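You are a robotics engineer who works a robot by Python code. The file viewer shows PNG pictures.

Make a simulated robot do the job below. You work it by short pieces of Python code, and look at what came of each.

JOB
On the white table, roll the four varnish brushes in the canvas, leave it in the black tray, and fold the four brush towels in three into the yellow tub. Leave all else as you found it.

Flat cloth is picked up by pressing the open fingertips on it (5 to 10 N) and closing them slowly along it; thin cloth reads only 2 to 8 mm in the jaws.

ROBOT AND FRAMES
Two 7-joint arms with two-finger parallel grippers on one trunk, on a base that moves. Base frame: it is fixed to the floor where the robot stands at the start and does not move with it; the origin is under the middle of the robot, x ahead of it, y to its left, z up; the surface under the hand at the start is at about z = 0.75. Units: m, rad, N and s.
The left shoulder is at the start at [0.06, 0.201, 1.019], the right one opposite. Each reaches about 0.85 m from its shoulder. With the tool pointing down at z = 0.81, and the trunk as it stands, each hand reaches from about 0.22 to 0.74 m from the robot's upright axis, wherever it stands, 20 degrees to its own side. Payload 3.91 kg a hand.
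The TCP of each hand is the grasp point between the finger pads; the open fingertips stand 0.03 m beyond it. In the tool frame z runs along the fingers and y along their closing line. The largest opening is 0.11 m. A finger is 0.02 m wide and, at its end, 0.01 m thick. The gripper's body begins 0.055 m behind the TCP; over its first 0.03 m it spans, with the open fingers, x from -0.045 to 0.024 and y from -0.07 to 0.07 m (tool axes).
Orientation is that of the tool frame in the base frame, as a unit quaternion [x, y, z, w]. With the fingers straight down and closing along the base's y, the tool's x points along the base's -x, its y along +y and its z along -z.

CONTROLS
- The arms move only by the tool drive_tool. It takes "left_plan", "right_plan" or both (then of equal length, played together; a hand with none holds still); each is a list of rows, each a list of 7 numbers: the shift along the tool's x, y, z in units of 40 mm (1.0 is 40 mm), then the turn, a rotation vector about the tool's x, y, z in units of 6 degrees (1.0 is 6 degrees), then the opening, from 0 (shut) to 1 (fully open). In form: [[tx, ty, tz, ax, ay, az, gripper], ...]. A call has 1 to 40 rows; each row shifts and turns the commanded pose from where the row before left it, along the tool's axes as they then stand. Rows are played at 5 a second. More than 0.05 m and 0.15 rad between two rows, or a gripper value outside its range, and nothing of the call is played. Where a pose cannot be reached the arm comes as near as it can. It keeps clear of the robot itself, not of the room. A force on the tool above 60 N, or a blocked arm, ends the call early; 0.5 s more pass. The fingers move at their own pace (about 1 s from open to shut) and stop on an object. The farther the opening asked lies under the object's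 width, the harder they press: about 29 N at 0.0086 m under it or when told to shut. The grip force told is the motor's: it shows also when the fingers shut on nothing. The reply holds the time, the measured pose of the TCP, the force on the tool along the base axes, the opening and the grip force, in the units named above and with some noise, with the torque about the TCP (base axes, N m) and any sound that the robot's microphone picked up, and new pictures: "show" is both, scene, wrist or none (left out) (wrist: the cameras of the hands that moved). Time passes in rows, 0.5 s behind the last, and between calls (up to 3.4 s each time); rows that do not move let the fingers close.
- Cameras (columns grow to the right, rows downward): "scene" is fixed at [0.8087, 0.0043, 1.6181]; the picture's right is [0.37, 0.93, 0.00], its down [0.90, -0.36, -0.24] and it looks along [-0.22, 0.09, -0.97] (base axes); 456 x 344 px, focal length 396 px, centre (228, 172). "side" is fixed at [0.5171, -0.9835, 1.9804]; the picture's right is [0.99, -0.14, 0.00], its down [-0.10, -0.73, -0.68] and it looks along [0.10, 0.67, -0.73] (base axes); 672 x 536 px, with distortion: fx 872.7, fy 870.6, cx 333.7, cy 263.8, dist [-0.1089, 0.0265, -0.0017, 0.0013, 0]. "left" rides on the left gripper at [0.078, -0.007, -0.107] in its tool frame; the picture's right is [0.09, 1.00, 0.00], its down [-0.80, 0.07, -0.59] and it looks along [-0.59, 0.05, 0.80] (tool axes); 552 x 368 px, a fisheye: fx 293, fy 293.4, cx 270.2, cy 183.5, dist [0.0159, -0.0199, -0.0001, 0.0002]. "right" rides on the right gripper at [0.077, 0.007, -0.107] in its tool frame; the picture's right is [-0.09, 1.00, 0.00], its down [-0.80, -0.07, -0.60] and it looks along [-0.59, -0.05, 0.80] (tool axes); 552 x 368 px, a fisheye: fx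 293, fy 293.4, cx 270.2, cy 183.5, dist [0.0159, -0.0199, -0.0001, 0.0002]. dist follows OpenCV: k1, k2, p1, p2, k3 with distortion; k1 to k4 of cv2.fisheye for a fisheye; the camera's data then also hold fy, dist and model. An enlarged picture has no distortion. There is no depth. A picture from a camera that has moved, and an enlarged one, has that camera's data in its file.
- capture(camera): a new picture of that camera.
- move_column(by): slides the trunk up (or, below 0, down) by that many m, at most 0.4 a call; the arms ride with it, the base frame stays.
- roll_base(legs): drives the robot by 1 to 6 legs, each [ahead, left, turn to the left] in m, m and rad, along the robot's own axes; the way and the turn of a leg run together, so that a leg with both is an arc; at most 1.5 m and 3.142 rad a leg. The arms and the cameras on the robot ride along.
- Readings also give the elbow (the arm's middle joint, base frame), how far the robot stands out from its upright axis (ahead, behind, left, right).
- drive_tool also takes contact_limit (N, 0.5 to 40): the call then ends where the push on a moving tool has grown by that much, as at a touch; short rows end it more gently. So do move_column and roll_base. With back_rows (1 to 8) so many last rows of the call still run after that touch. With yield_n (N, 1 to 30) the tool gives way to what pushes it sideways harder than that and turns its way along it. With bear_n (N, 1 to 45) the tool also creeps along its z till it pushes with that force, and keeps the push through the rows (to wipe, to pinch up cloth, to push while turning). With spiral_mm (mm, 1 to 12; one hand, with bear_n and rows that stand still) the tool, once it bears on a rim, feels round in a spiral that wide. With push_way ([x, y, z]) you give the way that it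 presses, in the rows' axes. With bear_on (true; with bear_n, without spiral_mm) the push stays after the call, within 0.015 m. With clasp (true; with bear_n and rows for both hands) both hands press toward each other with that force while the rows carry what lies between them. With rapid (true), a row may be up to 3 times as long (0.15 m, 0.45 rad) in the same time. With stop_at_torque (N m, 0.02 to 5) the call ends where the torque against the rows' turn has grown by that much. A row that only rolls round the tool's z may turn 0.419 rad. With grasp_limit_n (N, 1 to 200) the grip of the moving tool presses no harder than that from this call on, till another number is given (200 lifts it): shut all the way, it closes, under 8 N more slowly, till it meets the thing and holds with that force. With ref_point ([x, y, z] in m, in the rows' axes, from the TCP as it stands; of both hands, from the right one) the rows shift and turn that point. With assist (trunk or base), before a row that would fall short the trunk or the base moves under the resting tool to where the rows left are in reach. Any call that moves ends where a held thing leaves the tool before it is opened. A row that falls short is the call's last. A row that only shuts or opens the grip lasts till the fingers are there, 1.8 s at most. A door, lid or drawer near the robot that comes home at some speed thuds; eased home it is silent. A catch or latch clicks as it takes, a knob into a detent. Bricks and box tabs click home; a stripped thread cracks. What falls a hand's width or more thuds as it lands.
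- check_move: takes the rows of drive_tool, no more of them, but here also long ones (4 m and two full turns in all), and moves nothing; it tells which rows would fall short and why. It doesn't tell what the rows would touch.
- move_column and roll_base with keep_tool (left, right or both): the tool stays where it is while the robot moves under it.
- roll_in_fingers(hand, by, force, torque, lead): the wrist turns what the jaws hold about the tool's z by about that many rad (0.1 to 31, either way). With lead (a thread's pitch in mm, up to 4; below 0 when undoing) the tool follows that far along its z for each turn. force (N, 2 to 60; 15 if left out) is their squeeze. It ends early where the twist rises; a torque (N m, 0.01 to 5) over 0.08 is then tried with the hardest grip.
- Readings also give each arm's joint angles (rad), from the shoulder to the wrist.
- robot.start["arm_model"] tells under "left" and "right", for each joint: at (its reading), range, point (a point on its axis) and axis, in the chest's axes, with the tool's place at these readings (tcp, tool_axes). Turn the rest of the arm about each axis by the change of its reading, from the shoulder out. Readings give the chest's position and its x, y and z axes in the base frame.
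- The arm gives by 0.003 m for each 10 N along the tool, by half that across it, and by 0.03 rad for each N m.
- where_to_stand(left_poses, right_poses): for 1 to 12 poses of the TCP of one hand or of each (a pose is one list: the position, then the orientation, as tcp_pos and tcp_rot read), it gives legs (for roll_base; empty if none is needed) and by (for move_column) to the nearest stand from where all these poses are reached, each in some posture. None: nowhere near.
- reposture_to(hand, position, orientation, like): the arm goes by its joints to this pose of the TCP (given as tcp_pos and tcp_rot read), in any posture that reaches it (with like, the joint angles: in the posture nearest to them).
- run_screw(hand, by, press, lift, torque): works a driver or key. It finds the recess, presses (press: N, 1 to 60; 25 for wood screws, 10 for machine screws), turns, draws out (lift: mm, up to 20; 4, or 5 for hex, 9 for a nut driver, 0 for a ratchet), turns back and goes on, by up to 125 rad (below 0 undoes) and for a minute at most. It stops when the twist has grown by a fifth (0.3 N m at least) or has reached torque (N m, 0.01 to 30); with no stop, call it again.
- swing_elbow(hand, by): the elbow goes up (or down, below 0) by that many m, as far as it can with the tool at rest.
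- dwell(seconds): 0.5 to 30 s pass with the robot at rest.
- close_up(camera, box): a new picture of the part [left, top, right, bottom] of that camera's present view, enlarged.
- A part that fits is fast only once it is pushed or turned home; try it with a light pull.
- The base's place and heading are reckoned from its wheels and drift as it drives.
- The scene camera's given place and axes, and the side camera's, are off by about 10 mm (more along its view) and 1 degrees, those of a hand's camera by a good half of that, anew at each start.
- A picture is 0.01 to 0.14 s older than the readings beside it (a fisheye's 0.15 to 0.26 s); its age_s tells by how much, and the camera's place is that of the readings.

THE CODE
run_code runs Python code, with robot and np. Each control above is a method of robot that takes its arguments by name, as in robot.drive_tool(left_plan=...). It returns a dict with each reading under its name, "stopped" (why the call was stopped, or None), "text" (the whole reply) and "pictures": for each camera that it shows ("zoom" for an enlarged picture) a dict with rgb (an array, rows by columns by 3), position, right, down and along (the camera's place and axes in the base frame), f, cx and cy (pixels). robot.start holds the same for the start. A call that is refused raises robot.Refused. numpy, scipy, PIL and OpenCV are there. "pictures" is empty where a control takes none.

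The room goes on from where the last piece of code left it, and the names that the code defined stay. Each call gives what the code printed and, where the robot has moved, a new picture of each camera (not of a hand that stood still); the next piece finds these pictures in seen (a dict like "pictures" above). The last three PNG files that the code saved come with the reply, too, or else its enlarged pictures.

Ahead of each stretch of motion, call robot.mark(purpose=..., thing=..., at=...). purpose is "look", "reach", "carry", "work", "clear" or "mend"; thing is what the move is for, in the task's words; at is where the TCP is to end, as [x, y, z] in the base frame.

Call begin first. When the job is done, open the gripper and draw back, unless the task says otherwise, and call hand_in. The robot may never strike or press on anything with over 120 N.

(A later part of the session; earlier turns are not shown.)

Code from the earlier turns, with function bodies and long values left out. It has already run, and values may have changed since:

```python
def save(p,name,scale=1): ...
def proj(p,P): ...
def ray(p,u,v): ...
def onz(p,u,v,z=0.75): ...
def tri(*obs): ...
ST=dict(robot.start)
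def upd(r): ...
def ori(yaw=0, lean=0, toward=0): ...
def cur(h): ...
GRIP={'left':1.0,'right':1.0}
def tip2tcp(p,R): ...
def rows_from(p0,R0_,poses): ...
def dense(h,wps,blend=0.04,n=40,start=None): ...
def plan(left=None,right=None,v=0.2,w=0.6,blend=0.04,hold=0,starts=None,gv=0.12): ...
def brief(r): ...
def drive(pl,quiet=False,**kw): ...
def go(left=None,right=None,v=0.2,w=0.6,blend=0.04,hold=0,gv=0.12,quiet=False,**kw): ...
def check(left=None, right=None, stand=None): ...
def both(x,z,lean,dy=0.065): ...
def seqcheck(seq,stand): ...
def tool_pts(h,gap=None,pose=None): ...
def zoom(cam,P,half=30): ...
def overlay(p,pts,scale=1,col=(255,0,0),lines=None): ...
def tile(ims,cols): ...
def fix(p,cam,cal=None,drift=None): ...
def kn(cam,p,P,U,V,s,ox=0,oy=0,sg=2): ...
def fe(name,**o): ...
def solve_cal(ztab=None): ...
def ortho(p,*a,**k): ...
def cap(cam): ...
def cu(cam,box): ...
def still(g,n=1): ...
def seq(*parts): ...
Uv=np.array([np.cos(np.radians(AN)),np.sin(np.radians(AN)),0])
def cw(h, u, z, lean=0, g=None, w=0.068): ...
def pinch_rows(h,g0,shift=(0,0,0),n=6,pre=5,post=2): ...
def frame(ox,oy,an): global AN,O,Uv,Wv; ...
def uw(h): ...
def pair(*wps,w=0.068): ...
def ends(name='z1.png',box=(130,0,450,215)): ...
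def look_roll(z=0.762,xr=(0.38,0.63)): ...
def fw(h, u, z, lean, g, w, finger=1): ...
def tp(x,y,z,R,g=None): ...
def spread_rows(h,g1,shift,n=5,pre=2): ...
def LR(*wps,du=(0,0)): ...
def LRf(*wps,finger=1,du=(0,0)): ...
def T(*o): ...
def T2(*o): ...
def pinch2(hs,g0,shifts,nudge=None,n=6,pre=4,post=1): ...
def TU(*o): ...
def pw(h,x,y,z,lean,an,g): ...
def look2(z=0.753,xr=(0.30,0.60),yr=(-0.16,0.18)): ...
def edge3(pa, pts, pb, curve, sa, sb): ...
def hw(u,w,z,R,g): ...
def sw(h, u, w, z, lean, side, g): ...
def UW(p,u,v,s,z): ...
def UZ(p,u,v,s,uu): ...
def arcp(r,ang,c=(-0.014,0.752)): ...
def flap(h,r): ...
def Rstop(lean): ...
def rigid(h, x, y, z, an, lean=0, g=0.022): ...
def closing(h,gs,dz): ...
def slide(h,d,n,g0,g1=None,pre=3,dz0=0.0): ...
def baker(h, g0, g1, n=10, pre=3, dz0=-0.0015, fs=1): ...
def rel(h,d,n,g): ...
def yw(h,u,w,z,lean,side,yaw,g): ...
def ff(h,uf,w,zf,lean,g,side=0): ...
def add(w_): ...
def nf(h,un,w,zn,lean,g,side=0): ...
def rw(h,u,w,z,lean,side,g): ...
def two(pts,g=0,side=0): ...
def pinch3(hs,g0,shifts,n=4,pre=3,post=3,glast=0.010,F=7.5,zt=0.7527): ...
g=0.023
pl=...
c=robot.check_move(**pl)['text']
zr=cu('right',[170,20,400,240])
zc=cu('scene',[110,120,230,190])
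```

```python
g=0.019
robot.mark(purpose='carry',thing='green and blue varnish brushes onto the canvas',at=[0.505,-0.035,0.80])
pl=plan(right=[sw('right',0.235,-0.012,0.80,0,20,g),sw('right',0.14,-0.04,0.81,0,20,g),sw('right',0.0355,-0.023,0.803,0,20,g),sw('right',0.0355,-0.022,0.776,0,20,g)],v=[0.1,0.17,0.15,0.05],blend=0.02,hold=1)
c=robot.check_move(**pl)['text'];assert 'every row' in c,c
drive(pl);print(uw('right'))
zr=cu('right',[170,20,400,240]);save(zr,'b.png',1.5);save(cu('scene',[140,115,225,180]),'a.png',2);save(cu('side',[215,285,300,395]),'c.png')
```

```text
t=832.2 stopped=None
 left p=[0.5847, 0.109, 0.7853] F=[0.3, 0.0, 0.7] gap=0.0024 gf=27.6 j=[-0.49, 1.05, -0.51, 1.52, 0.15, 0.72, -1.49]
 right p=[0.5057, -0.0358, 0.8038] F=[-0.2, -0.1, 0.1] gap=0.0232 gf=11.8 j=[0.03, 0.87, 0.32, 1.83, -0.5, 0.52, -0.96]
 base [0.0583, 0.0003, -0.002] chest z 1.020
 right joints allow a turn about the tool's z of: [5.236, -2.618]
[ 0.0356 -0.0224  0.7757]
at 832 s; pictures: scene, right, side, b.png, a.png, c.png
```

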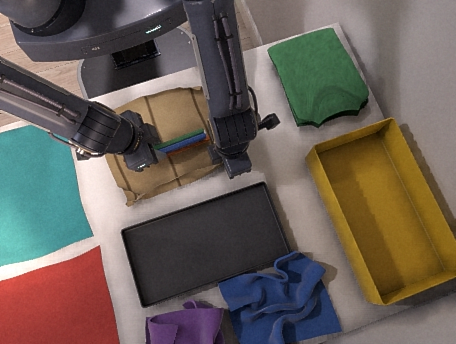

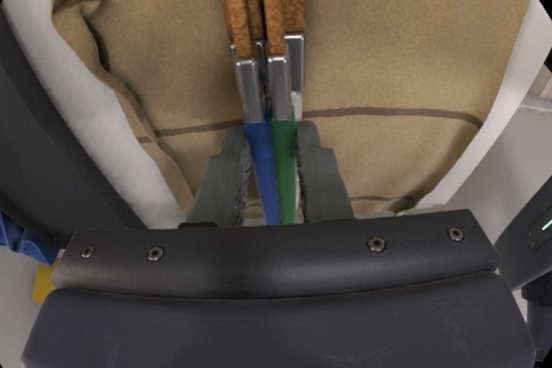

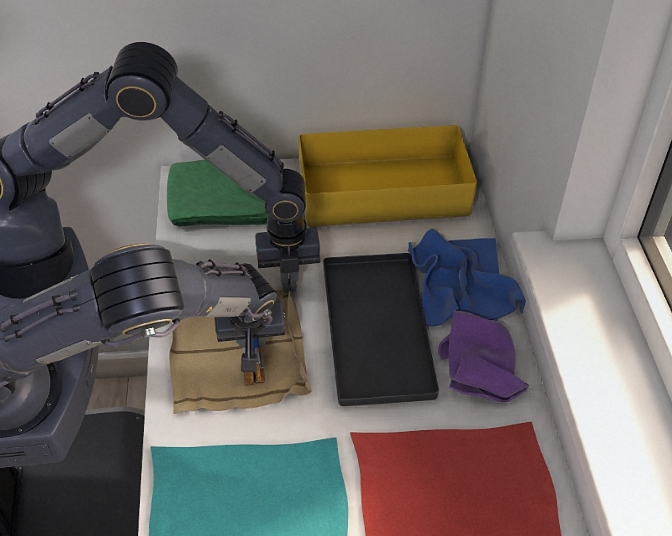

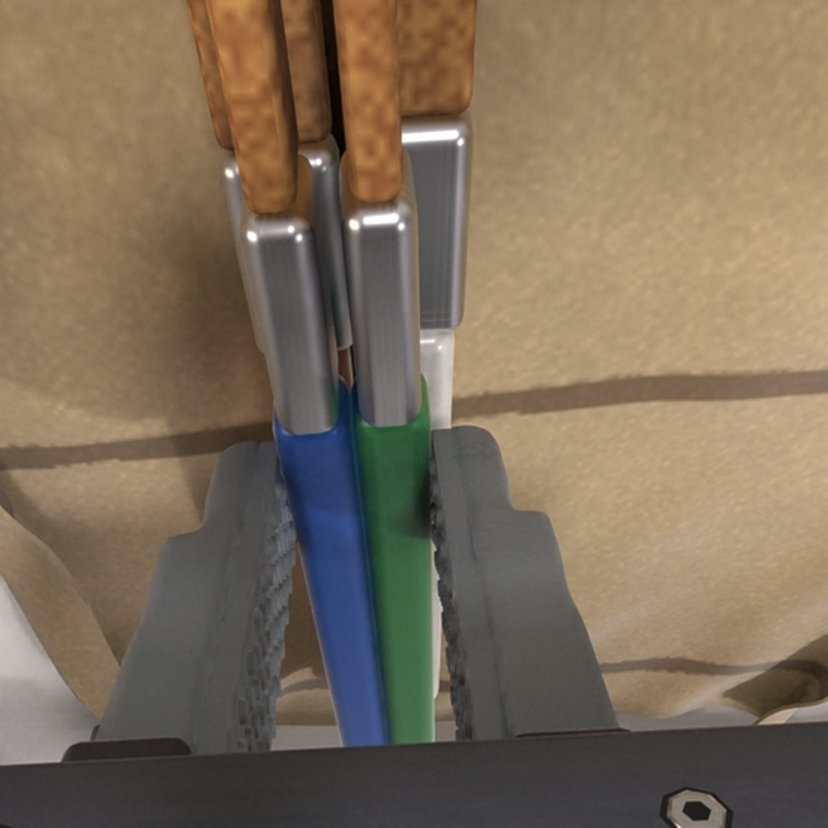

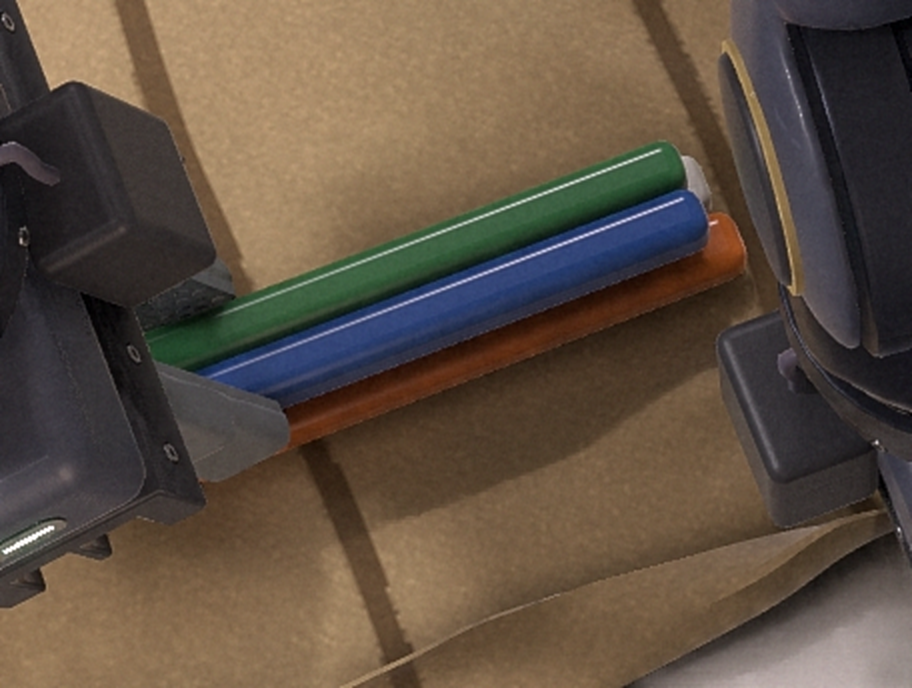

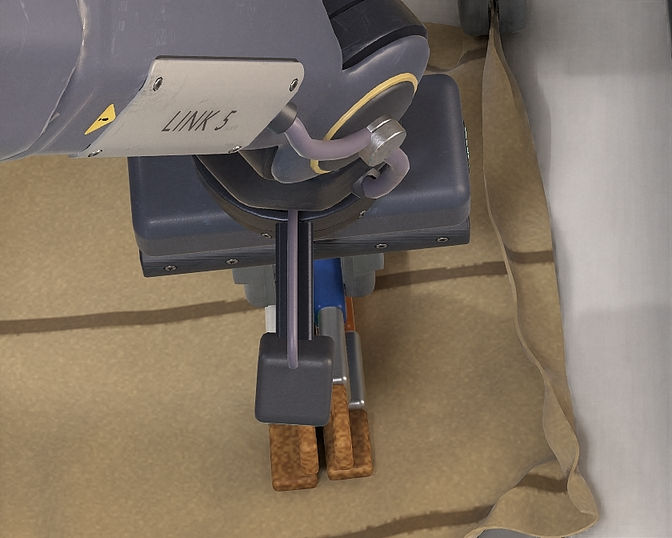

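```python
pl=plan(right=[sw('right',0.0347,-0.022,0.7717,0,20,g)],v=0.02,hold=1)
drive(pl,quiet=True);print(uw('right'),ST['right_contact_force'])
drive({'right_plan':still(0.033,2)},quiet=True)
robot.mark(purpose='reach',thing='far edge of the canvas, right corner',at=[0.585,-0.12,0.83])
pl=plan(right=[sw('right',0.035,-0.028,0.805,0,20,0.033),sw('right',0.11,-0.117,0.805,0,0,0.033),sw('right',0.112,-0.118,0.795,0,0,0.033)],v=[0.08,0.16,0.08],blend=0.015)
drive(pl);print(uw('right'))
zr=cu('right',[190,60,350,220]);save(zr,'b.png',1.5);save(cu('scene',[90,75,240,215]),'a.png',2);zs=cu('side',[235,330,325,410]);save(zs,'c.png')
```

```text
[ 0.0352 -0.0221  0.7719] [-0.1, 0.1, 0.3]
t=836.1 stopped=None
 left p=[0.5846, 0.109, 0.7854] F=[0.3, 0.1, 0.5] gap=0.0024 gf=27.0 j=[-0.49, 1.04, -0.51, 1.52, 0.15, 0.72, -1.49]
 right p=[0.5816, -0.1214, 0.8245] F=[0.0, -0.4, 0.3] gap=0.0332 gf=0.0 j=[-0.06, 0.88, 0.16, 1.54, -0.62, 0.88, -0.96]
 base [0.0583, 0.0003, -0.002] chest z 1.020
 right joints allow a turn about the tool's z of: [5.061, -2.269]
[ 0.1116 -0.1184  0.7945]
at 836 s; pictures: scene, right, side, b.png, a.png, c.png
```

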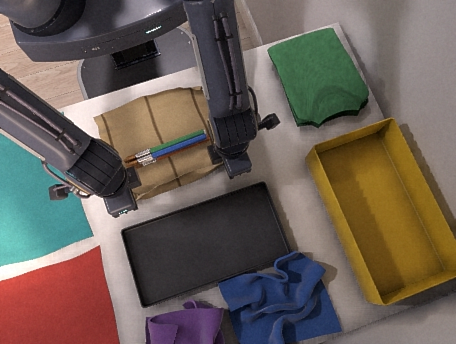

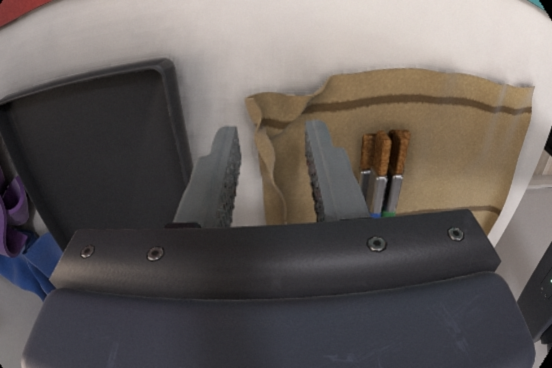

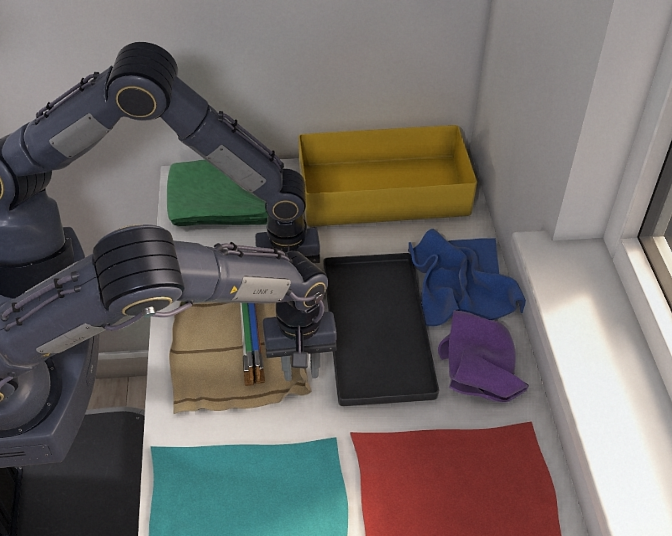

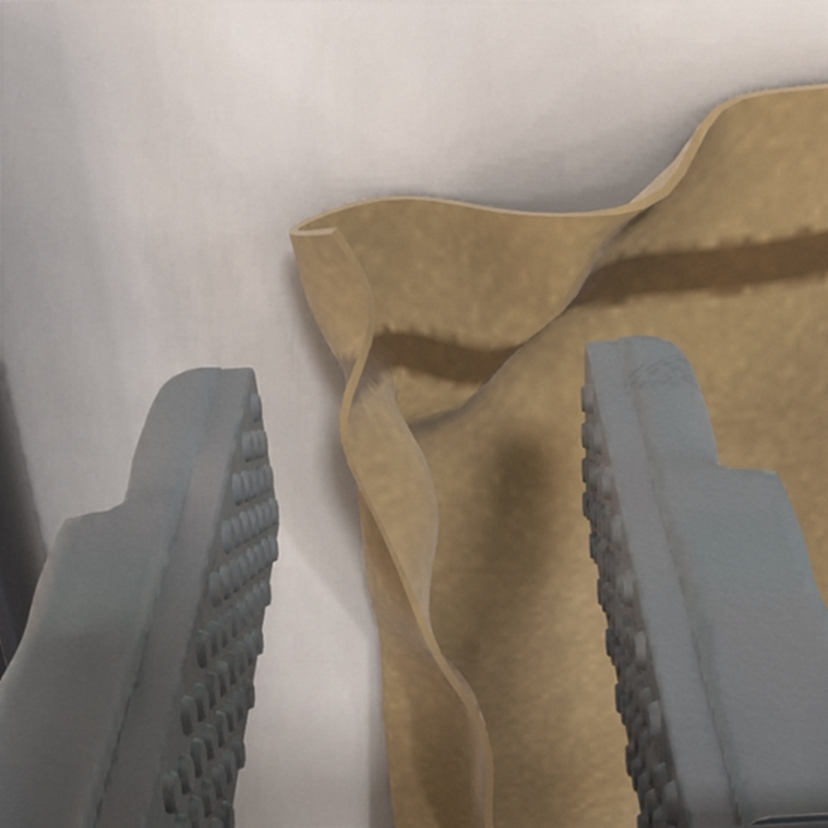

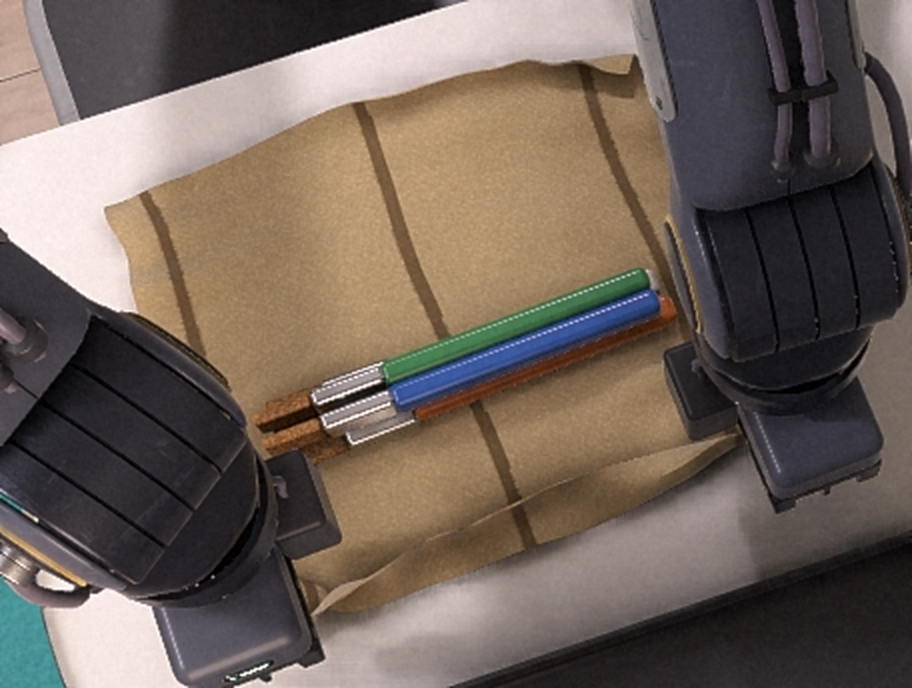

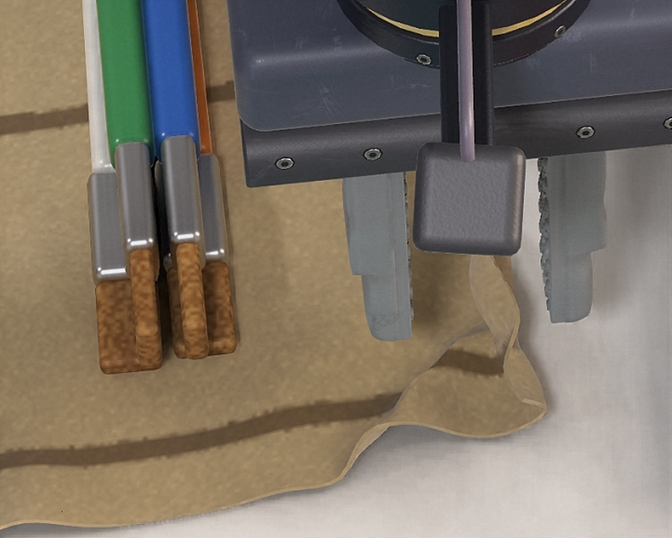

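```python
print('corner fold',TU((zr,293,234,1.5),(zs,546,412,1)))
print('corner tip',TU((zr,336,231,1.5),(zs,523,402,1)))
for px in ((372,310),(345,420),(390,540),(430,640)): print('lip top',UW(zr,*px,1.5,0.768))
for px in ((310,310),(345,430),(362,520),(378,640)): print('fold',UW(zr,*px,1.5,0.755))
print('ridge',TU((zr,628,212,1.5),(zs,385,424,1)))
```

```text
corner fold (array([ 0.1281, -0.1293,  0.7582]), [5.8, 4.3])
corner tip (array([ 0.1219, -0.1327,  0.7683]), [5.1, 3.6])
lip top [ 0.1196 -0.1223  0.768 ]
lip top [ 0.1247 -0.1077  0.768 ]
lip top [ 0.1207 -0.0891  0.768 ]
lip top [ 0.1167 -0.0718  0.768 ]
fold [ 0.1288 -0.1175  0.755 ]
fold [ 0.1263 -0.0995  0.755 ]
fold [ 0.1255 -0.0847  0.755 ]
fold [ 0.1255 -0.0629  0.755 ]
ridge (array([ 0.0868, -0.1277,  0.7576]), [3.2, 2.4])
at 836 s; pictures: none, as the robot has not moved
```

```python
pl=plan(right=[sw('right',0.1235,-0.117,0.778,0,0,0.024),sw('right',0.1235,-0.117,0.7538,0,0,0.024)],v=0.07,blend=0.008)
drive(pl,quiet=True);print(uw('right'),ST['right_contact_force'])
zr=cu('right',[210,80,330,200]);save(zr,'a.png')
drive({'right_plan':rel('right',-0.004*Uv,1,0.013)+still(0,2)},quiet=True);GRIP['right']=0
print(uw('right'),ST['right_contact_force'],ST['right_finger_gap'],ST['right_finger_force'])
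zr=cu('right',[210,80,330,200]);save(zr,'b.png');save(cu('side',[235,330,325,410]),'c.png')
```

```text
[ 0.1235 -0.1172  0.7539] [0.1, 0.0, 0.6]
[ 0.1192 -0.1167  0.7544] [0.2, -0.3, 0.4] 0.0018 28.5
at 839 s; pictures: scene, right, side, a.png, b.png, c.png
```

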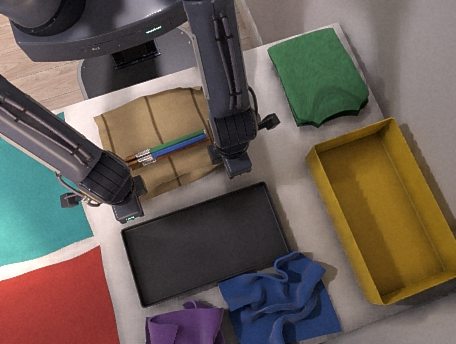

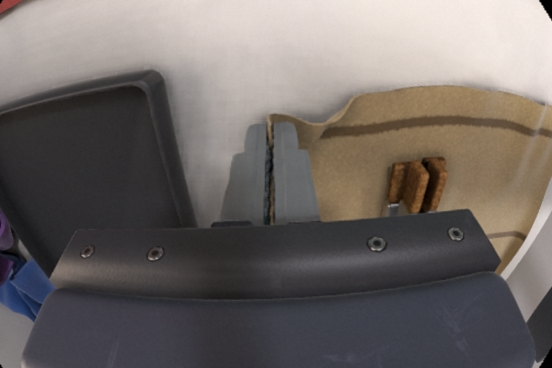

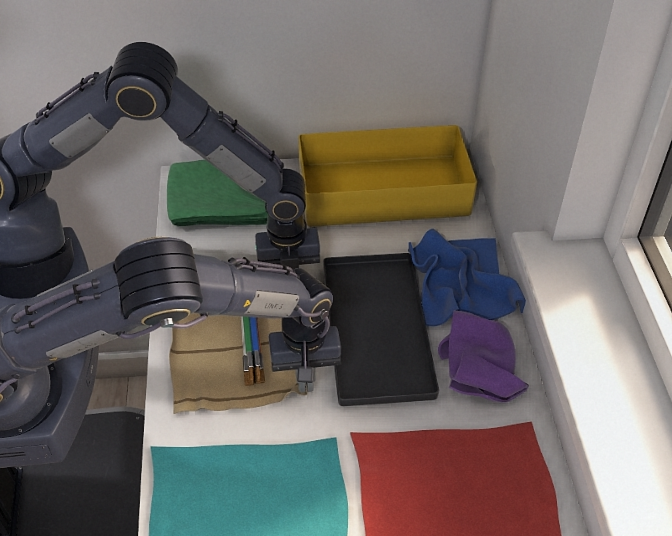

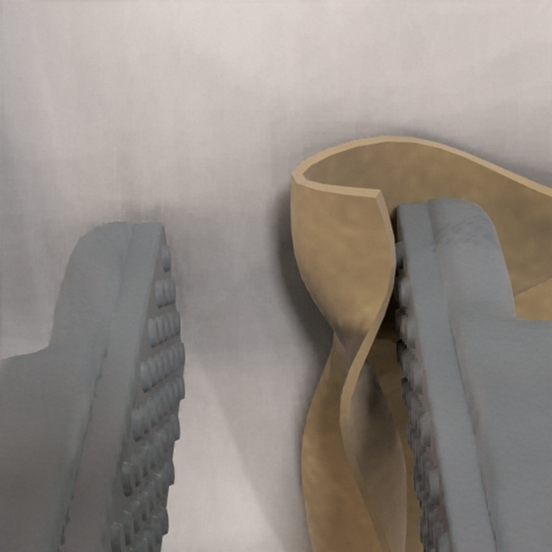

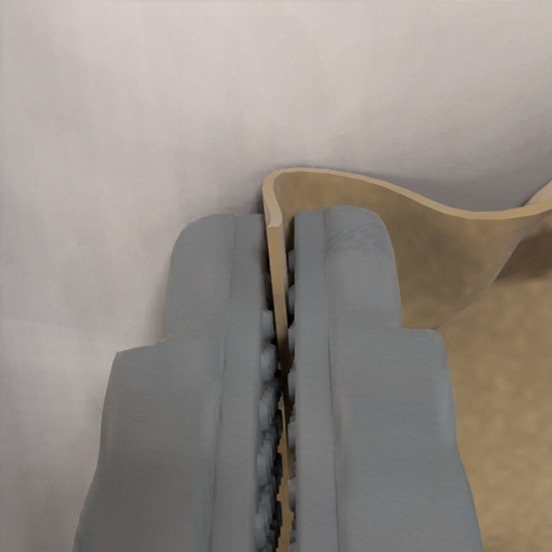

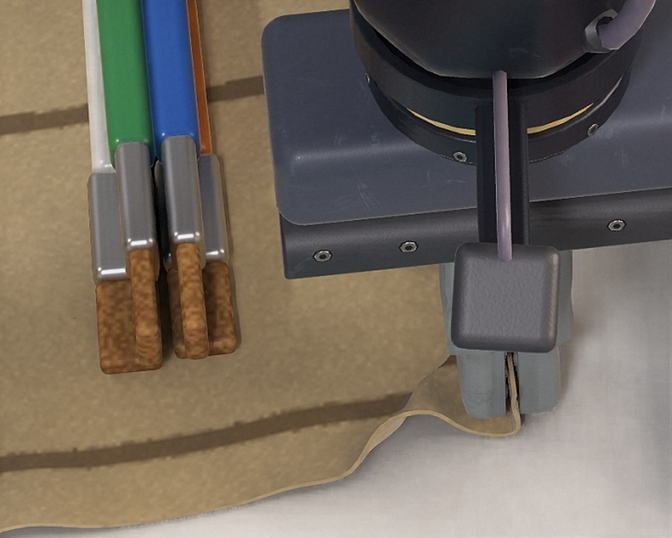

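```python
robot.mark(purpose='work',thing='canvas, far flap over the varnish brushes',at=[0.515,0.11,0.84])
def arc(c,r,a): return c[0]+r*np.cos(np.radians(a)),c[1]+r*np.sin(np.radians(a))
Pa=(0.052,0.753);L=[];Rr=[]
for a,ln in ((20,0),(45,-2),(70,-6),(92,-10)):
    u,z=arc(Pa,0.060,a);L.append(sw('left',u,0.1125,z,ln,0,0))
    u,z=arc(Pa,0.068,a);Rr.append(sw('right',u,-0.1185,z,ln,0,0))
pl=plan(left=L,right=Rr,v=0.07,blend=0.01,hold=1)
c=robot.check_move(**pl)['text'];assert 'every row' in c,c
drive(pl);print(uw('left'),uw('right'))
save(cu('scene',[95,85,235,205]),'a.png',2);ends('z1.png',(150,40,400,240));save(cu('side',[200,270,320,400]),'c.png')
```

```text
t=841.2 stopped=None
 left p=[0.5144, 0.109, 0.8425] F=[0.1, -0.1, 0.4] gap=0.0024 gf=27.7 j=[-0.73, 0.78, -0.61, 1.93, 0.07, 0.45, -1.38]
 right p=[0.5149, -0.1218, 0.8498] F=[0.0, -0.2, 0.1] gap=0.0018 gf=29.2 j=[-0.18, 0.65, 0.08, 1.94, -0.8, 0.62, -0.69]
 base [0.0583, 0.0003, -0.002] chest z 1.019
 left joints allow a turn about the tool's z of: [2.443, -5.236] | right joints allow a turn about the tool's z of: [5.236, -2.618]
[0.0495 0.1121 0.8129] [ 0.05   -0.1189  0.8202]
at 841 s; pictures: scene, right, left, side, a.png, z1.png, c.png
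```

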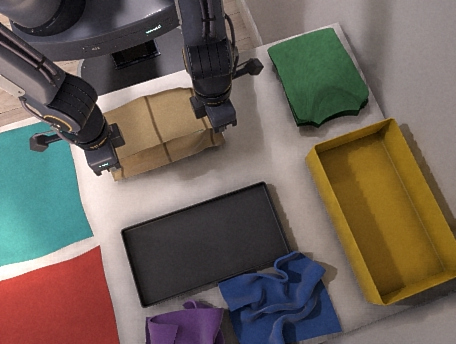

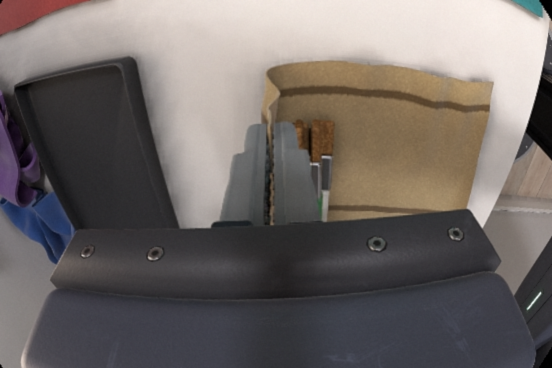

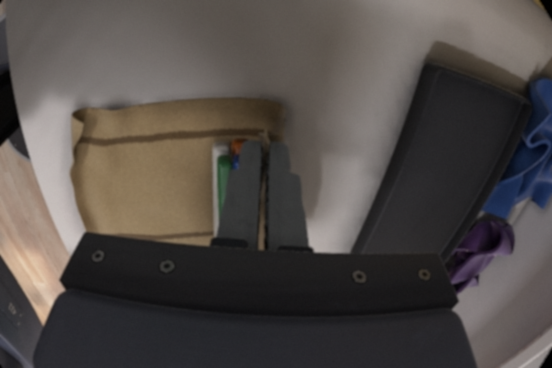

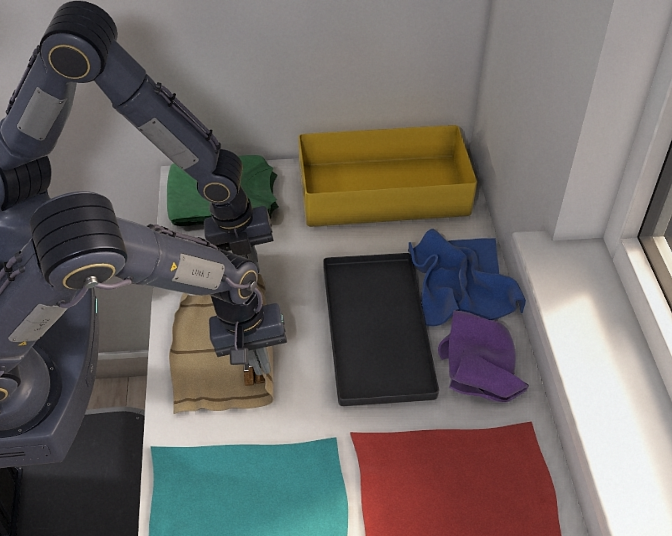

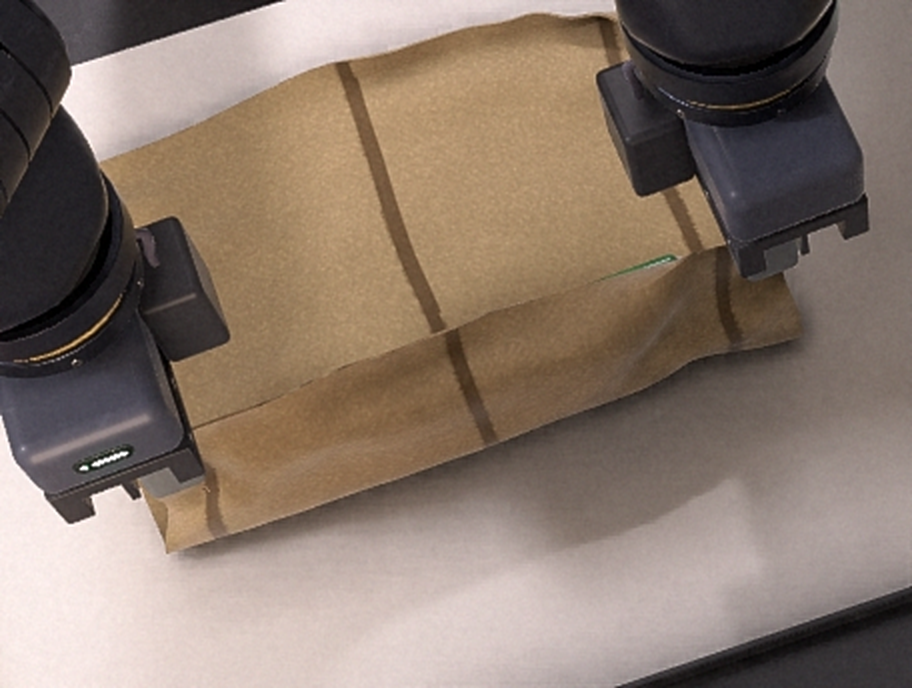

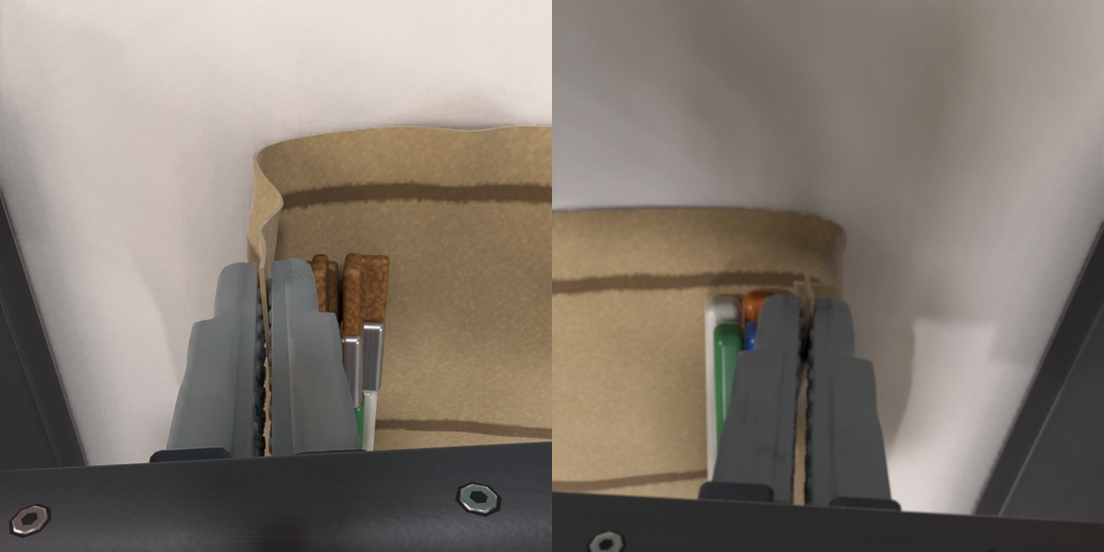

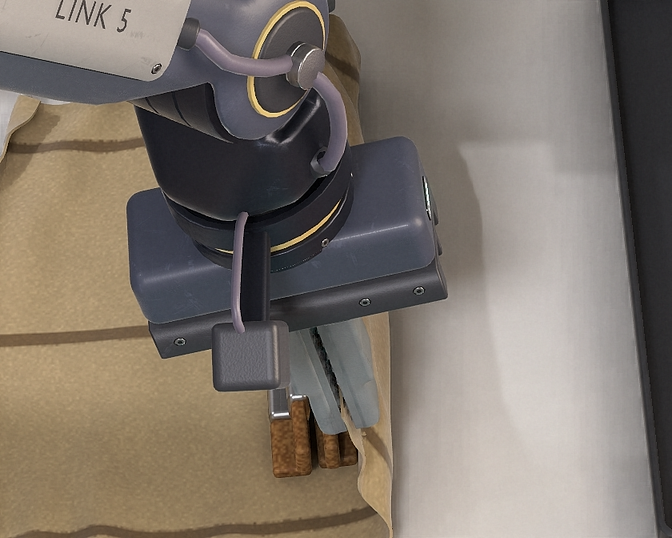

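```python
L=[sw('left',u,0.1125,z,ln,0,0) for u,z,ln in((0.032,0.811,-14),(0.018,0.798,-18),(0.013,0.783,-20))]
Rr=[sw('right',u,-0.119,z,ln,0,0) for u,z,ln in((0.028,0.817,-14),(0.011,0.801,-18),(0.005,0.782,-20))]
pl=plan(left=L,right=Rr,v=0.05,blend=0.01,hold=1)
c=robot.check_move(**pl)['text'];assert 'every row' in c,c
drive(pl);print(uw('left'),uw('right'))
save(cu('scene',[95,85,235,205]),'a.png',2);ends('z1.png',(170,40,390,240));save(cu('side',[190,270,310,400]),'c.png')
```

```text
t=843.3 stopped=None
 left p=[0.4728, 0.1098, 0.8109] F=[0.6, -0.2, 0.6] gap=0.0024 gf=27.2 j=[-0.82, 0.83, -0.63, 2.2, 0.08, 0.01, -1.31]
 right p=[0.4645, -0.1219, 0.8101] F=[-0.2, -0.1, 0.3] gap=0.0018 gf=29.1 j=[-0.58, 0.73, -0.39, 2.24, -1.75, 0.18, 0.42]
 base [0.0583, 0.0003, -0.002] chest z 1.020
 left joints allow a turn about the tool's z of: [4.538, -6.283] | right joints allow a turn about the tool's z of: [2.793, -4.538]
[0.013  0.1129 0.7827] [ 0.0048 -0.1188  0.7819]
at 843 s; pictures: scene, right, left, side, a.png, z1.png, c.png
```

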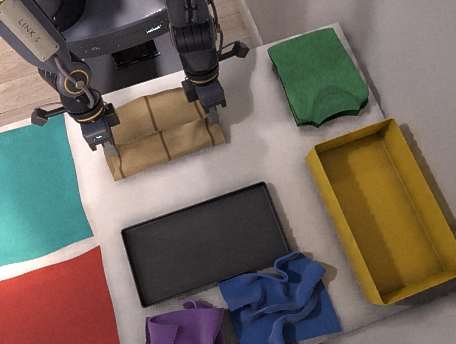

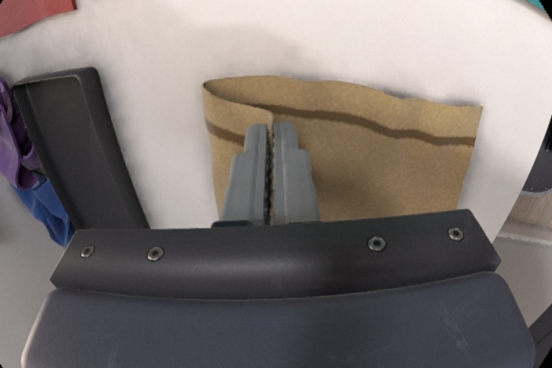

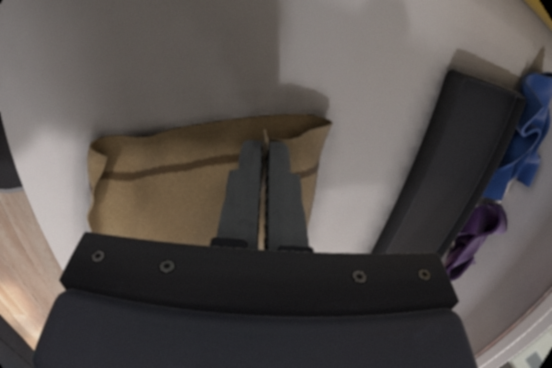

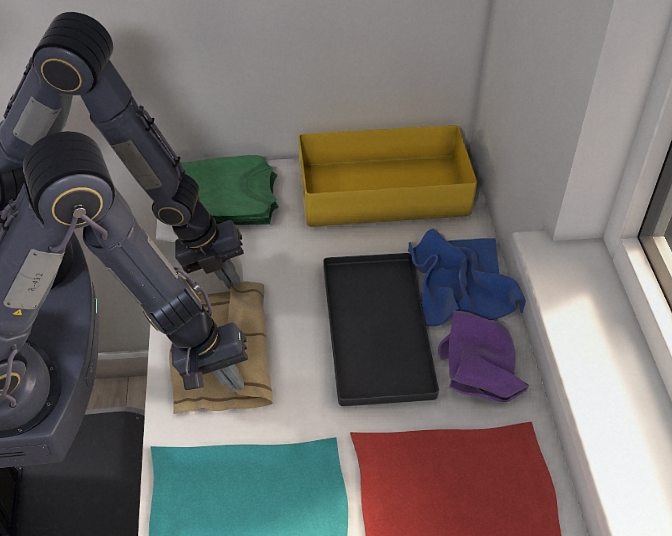

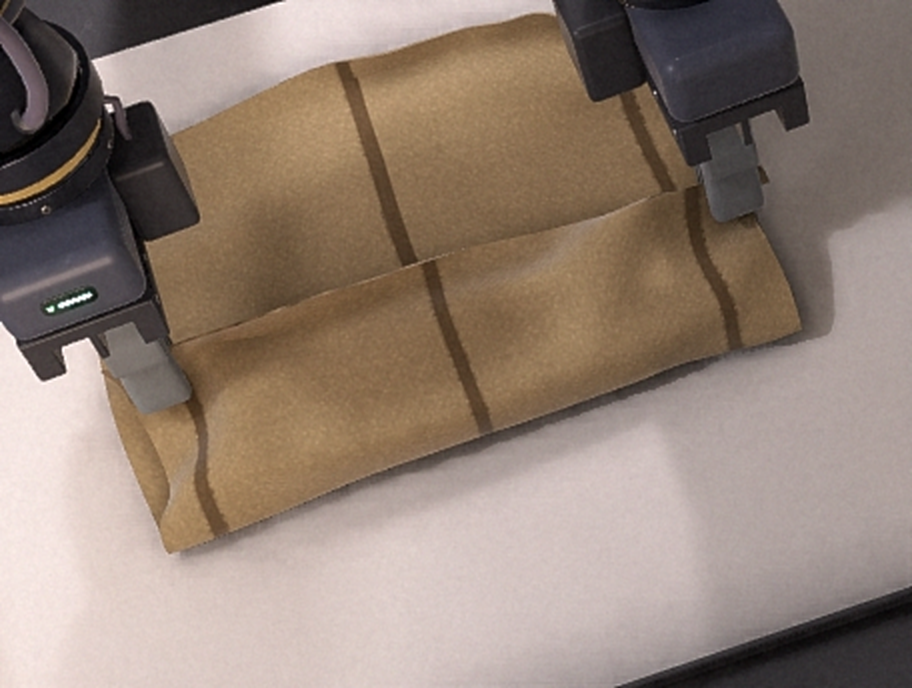

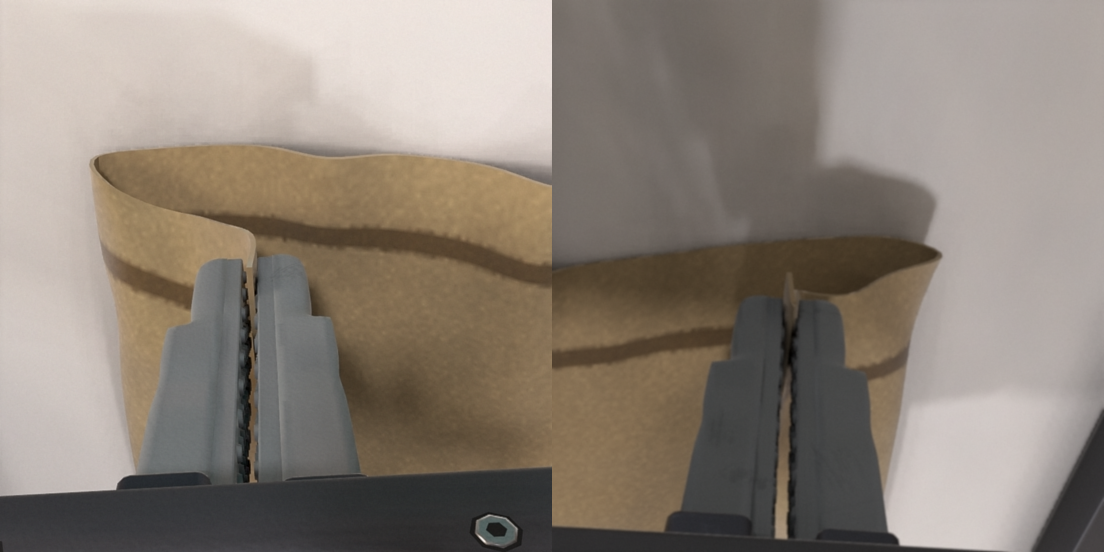

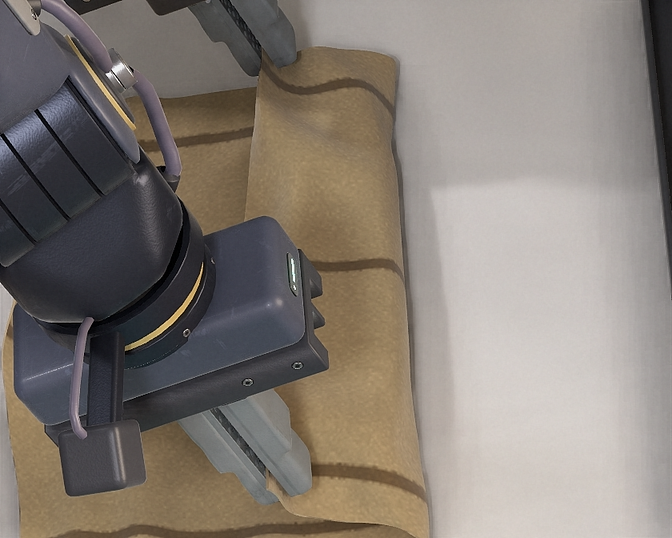

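```python
L=[sw('left',u,0.114,z,ln,0,0) for u,z,ln in((0.009,0.774,-20),(0.010,0.764,-20))]
Rr=[sw('right',u,-0.1205,z,ln,0,0) for u,z,ln in((0.002,0.771,-20),(0.005,0.760,-20))]
pl=plan(left=L,right=Rr,v=0.04,blend=0.005,hold=2)
c=robot.check_move(**pl)['text'];assert 'every row' in c,c
drive(pl);print(uw('left'),uw('right'))
save(cu('scene',[95,85,235,205]),'a.png',2);ends('z1.png',(170,40,390,240));save(cu('side',[190,270,310,400]),'c.png')
```

```text
t=844.6 stopped=None
 left p=[0.47, 0.1105, 0.7924] F=[0.2, 0.0, 0.4] gap=0.0024 gf=27.9 j=[-0.77, 0.88, -0.59, 2.21, 0.07, -0.07, -1.3]
 right p=[0.4652, -0.1236, 0.7882] F=[-0.2, -0.3, 0.5] gap=0.0018 gf=29.0 j=[-0.43, 0.78, -0.24, 2.23, -1.99, 0.27, 0.61]
 base [0.0583, 0.0003, -0.002] chest z 1.020
 left joints allow a turn about the tool's z of: [3.316, -5.934] | right joints allow a turn about the tool's z of: [2.793, -4.538]
[0.0104 0.1134 0.7643] [ 0.0055 -0.1206  0.76  ]
at 845 s; pictures: scene, right, left, side, a.png, z1.png, c.png
```

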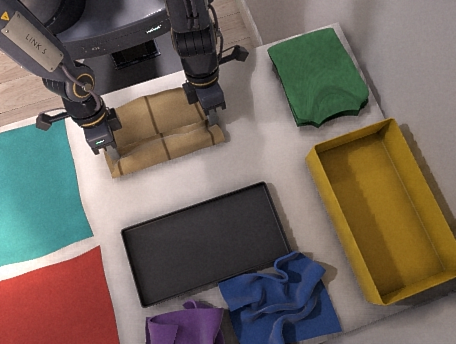

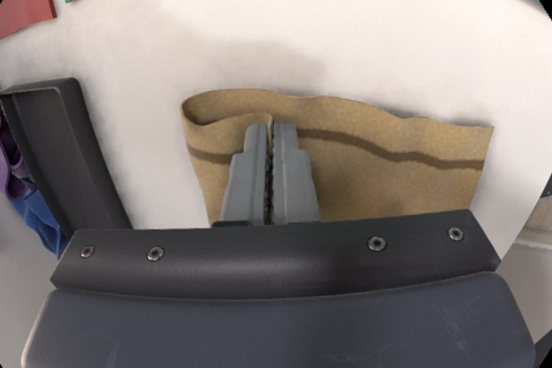

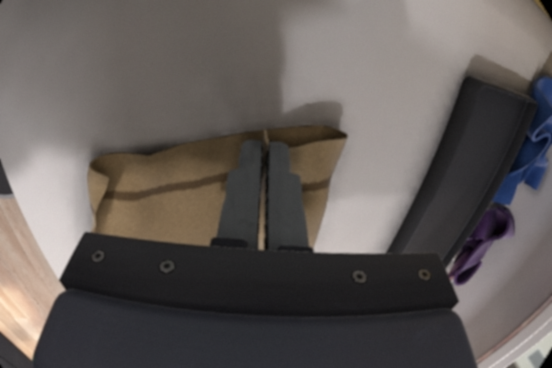

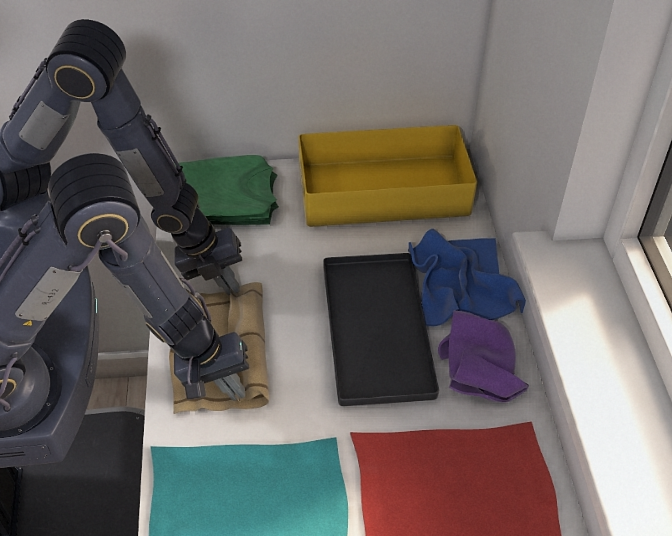

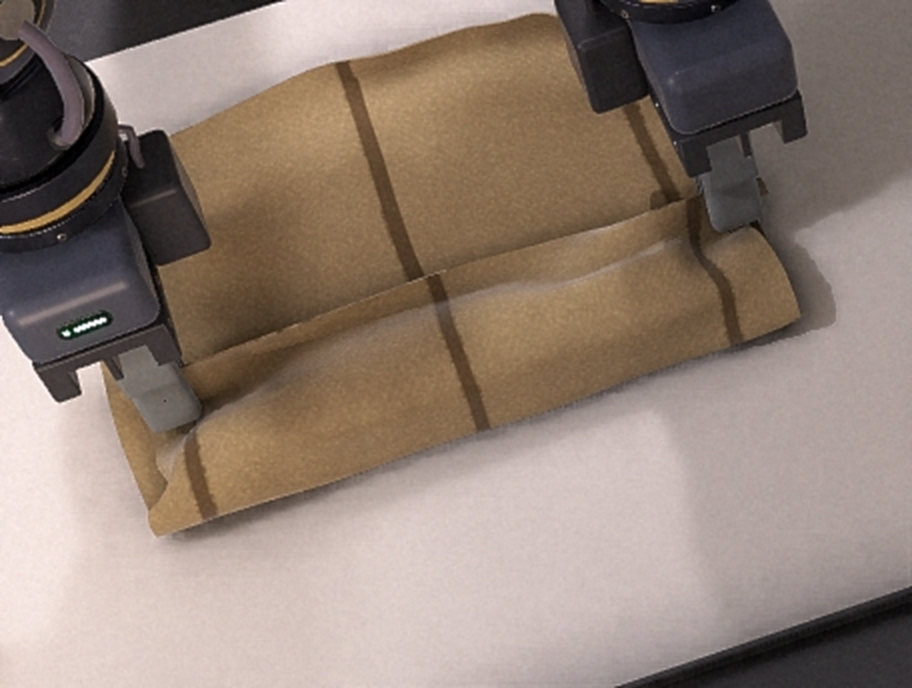

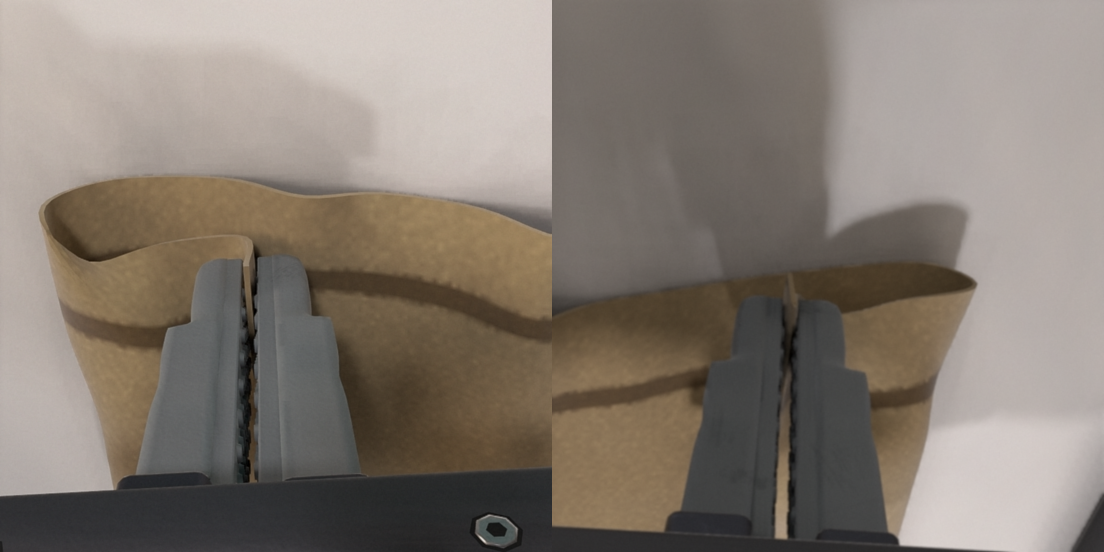

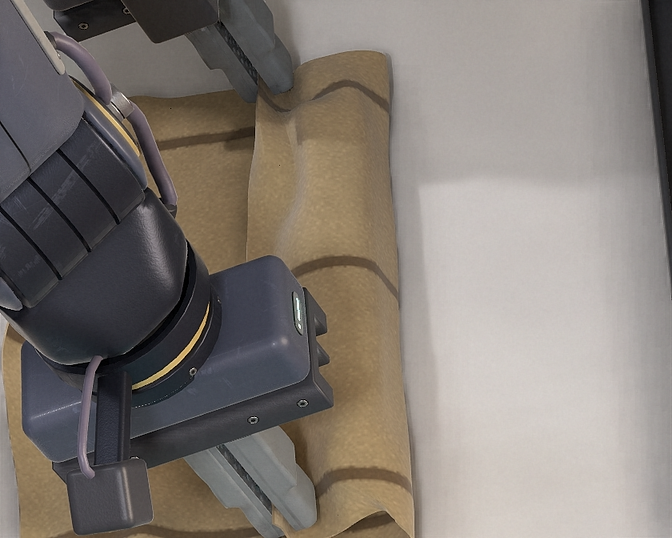

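```python
drive({h+'_plan':rel(h,-0.005*Uv,1,0.016)+still(0.016,1) for h in('left','right')},quiet=True)
robot.mark(purpose='reach',thing='near edge of the canvas',at=[0.385,0.11,0.83])
L=[sw('left',-0.006,0.128,0.782,-20,0,0.02),sw('left',-0.04,0.125,0.815,-8,0,0.03),sw('left',-0.085,0.112,0.80,0,0,0.032)]
Rr=[sw('right',-0.012,-0.135,0.778,-20,0,0.02),sw('right',-0.045,-0.135,0.815,-8,0,0.03),sw('right',-0.09,-0.122,0.80,0,0,0.032)]
pl=plan(left=L,right=Rr,v=[0.07,0.12,0.12],blend=0.015)
c=robot.check_move(**pl)['text'];assert 'every row' in c,c
drive(pl);print(uw('left'),uw('right'))
zc=cu('scene',[85,75,235,205]);save(zc,'a.png',2);ends('z1.png',(80,20,460,250));zs=cu('side',[160,270,310,420]);save(zs,'c.png')
```

```text
t=847.5 stopped=None
 left p=[0.3841, 0.1087, 0.8305] F=[-0.1, 0.0, 0.1] gap=0.0304 gf=0.0 j=[-0.87, 0.69, -0.62, 2.26, 0.12, 0.41, -1.34]
 right p=[0.3784, -0.1249, 0.8294] F=[0.1, -0.1, 0.4] gap=0.0308 gf=0.0 j=[-0.25, 0.56, 0.05, 2.29, -0.77, 0.53, -0.56]
 base [0.0583, 0.0004, -0.002] chest z 1.019
 left joints allow a turn about the tool's z of: [2.793, -5.236] | right joints allow a turn about the tool's z of: [5.236, -2.793]
[-0.0857  0.1117  0.8005] [-0.0916 -0.1219  0.7994]
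at 848 s; pictures: scene, right, left, side, a.png, z1.png, c.png
```

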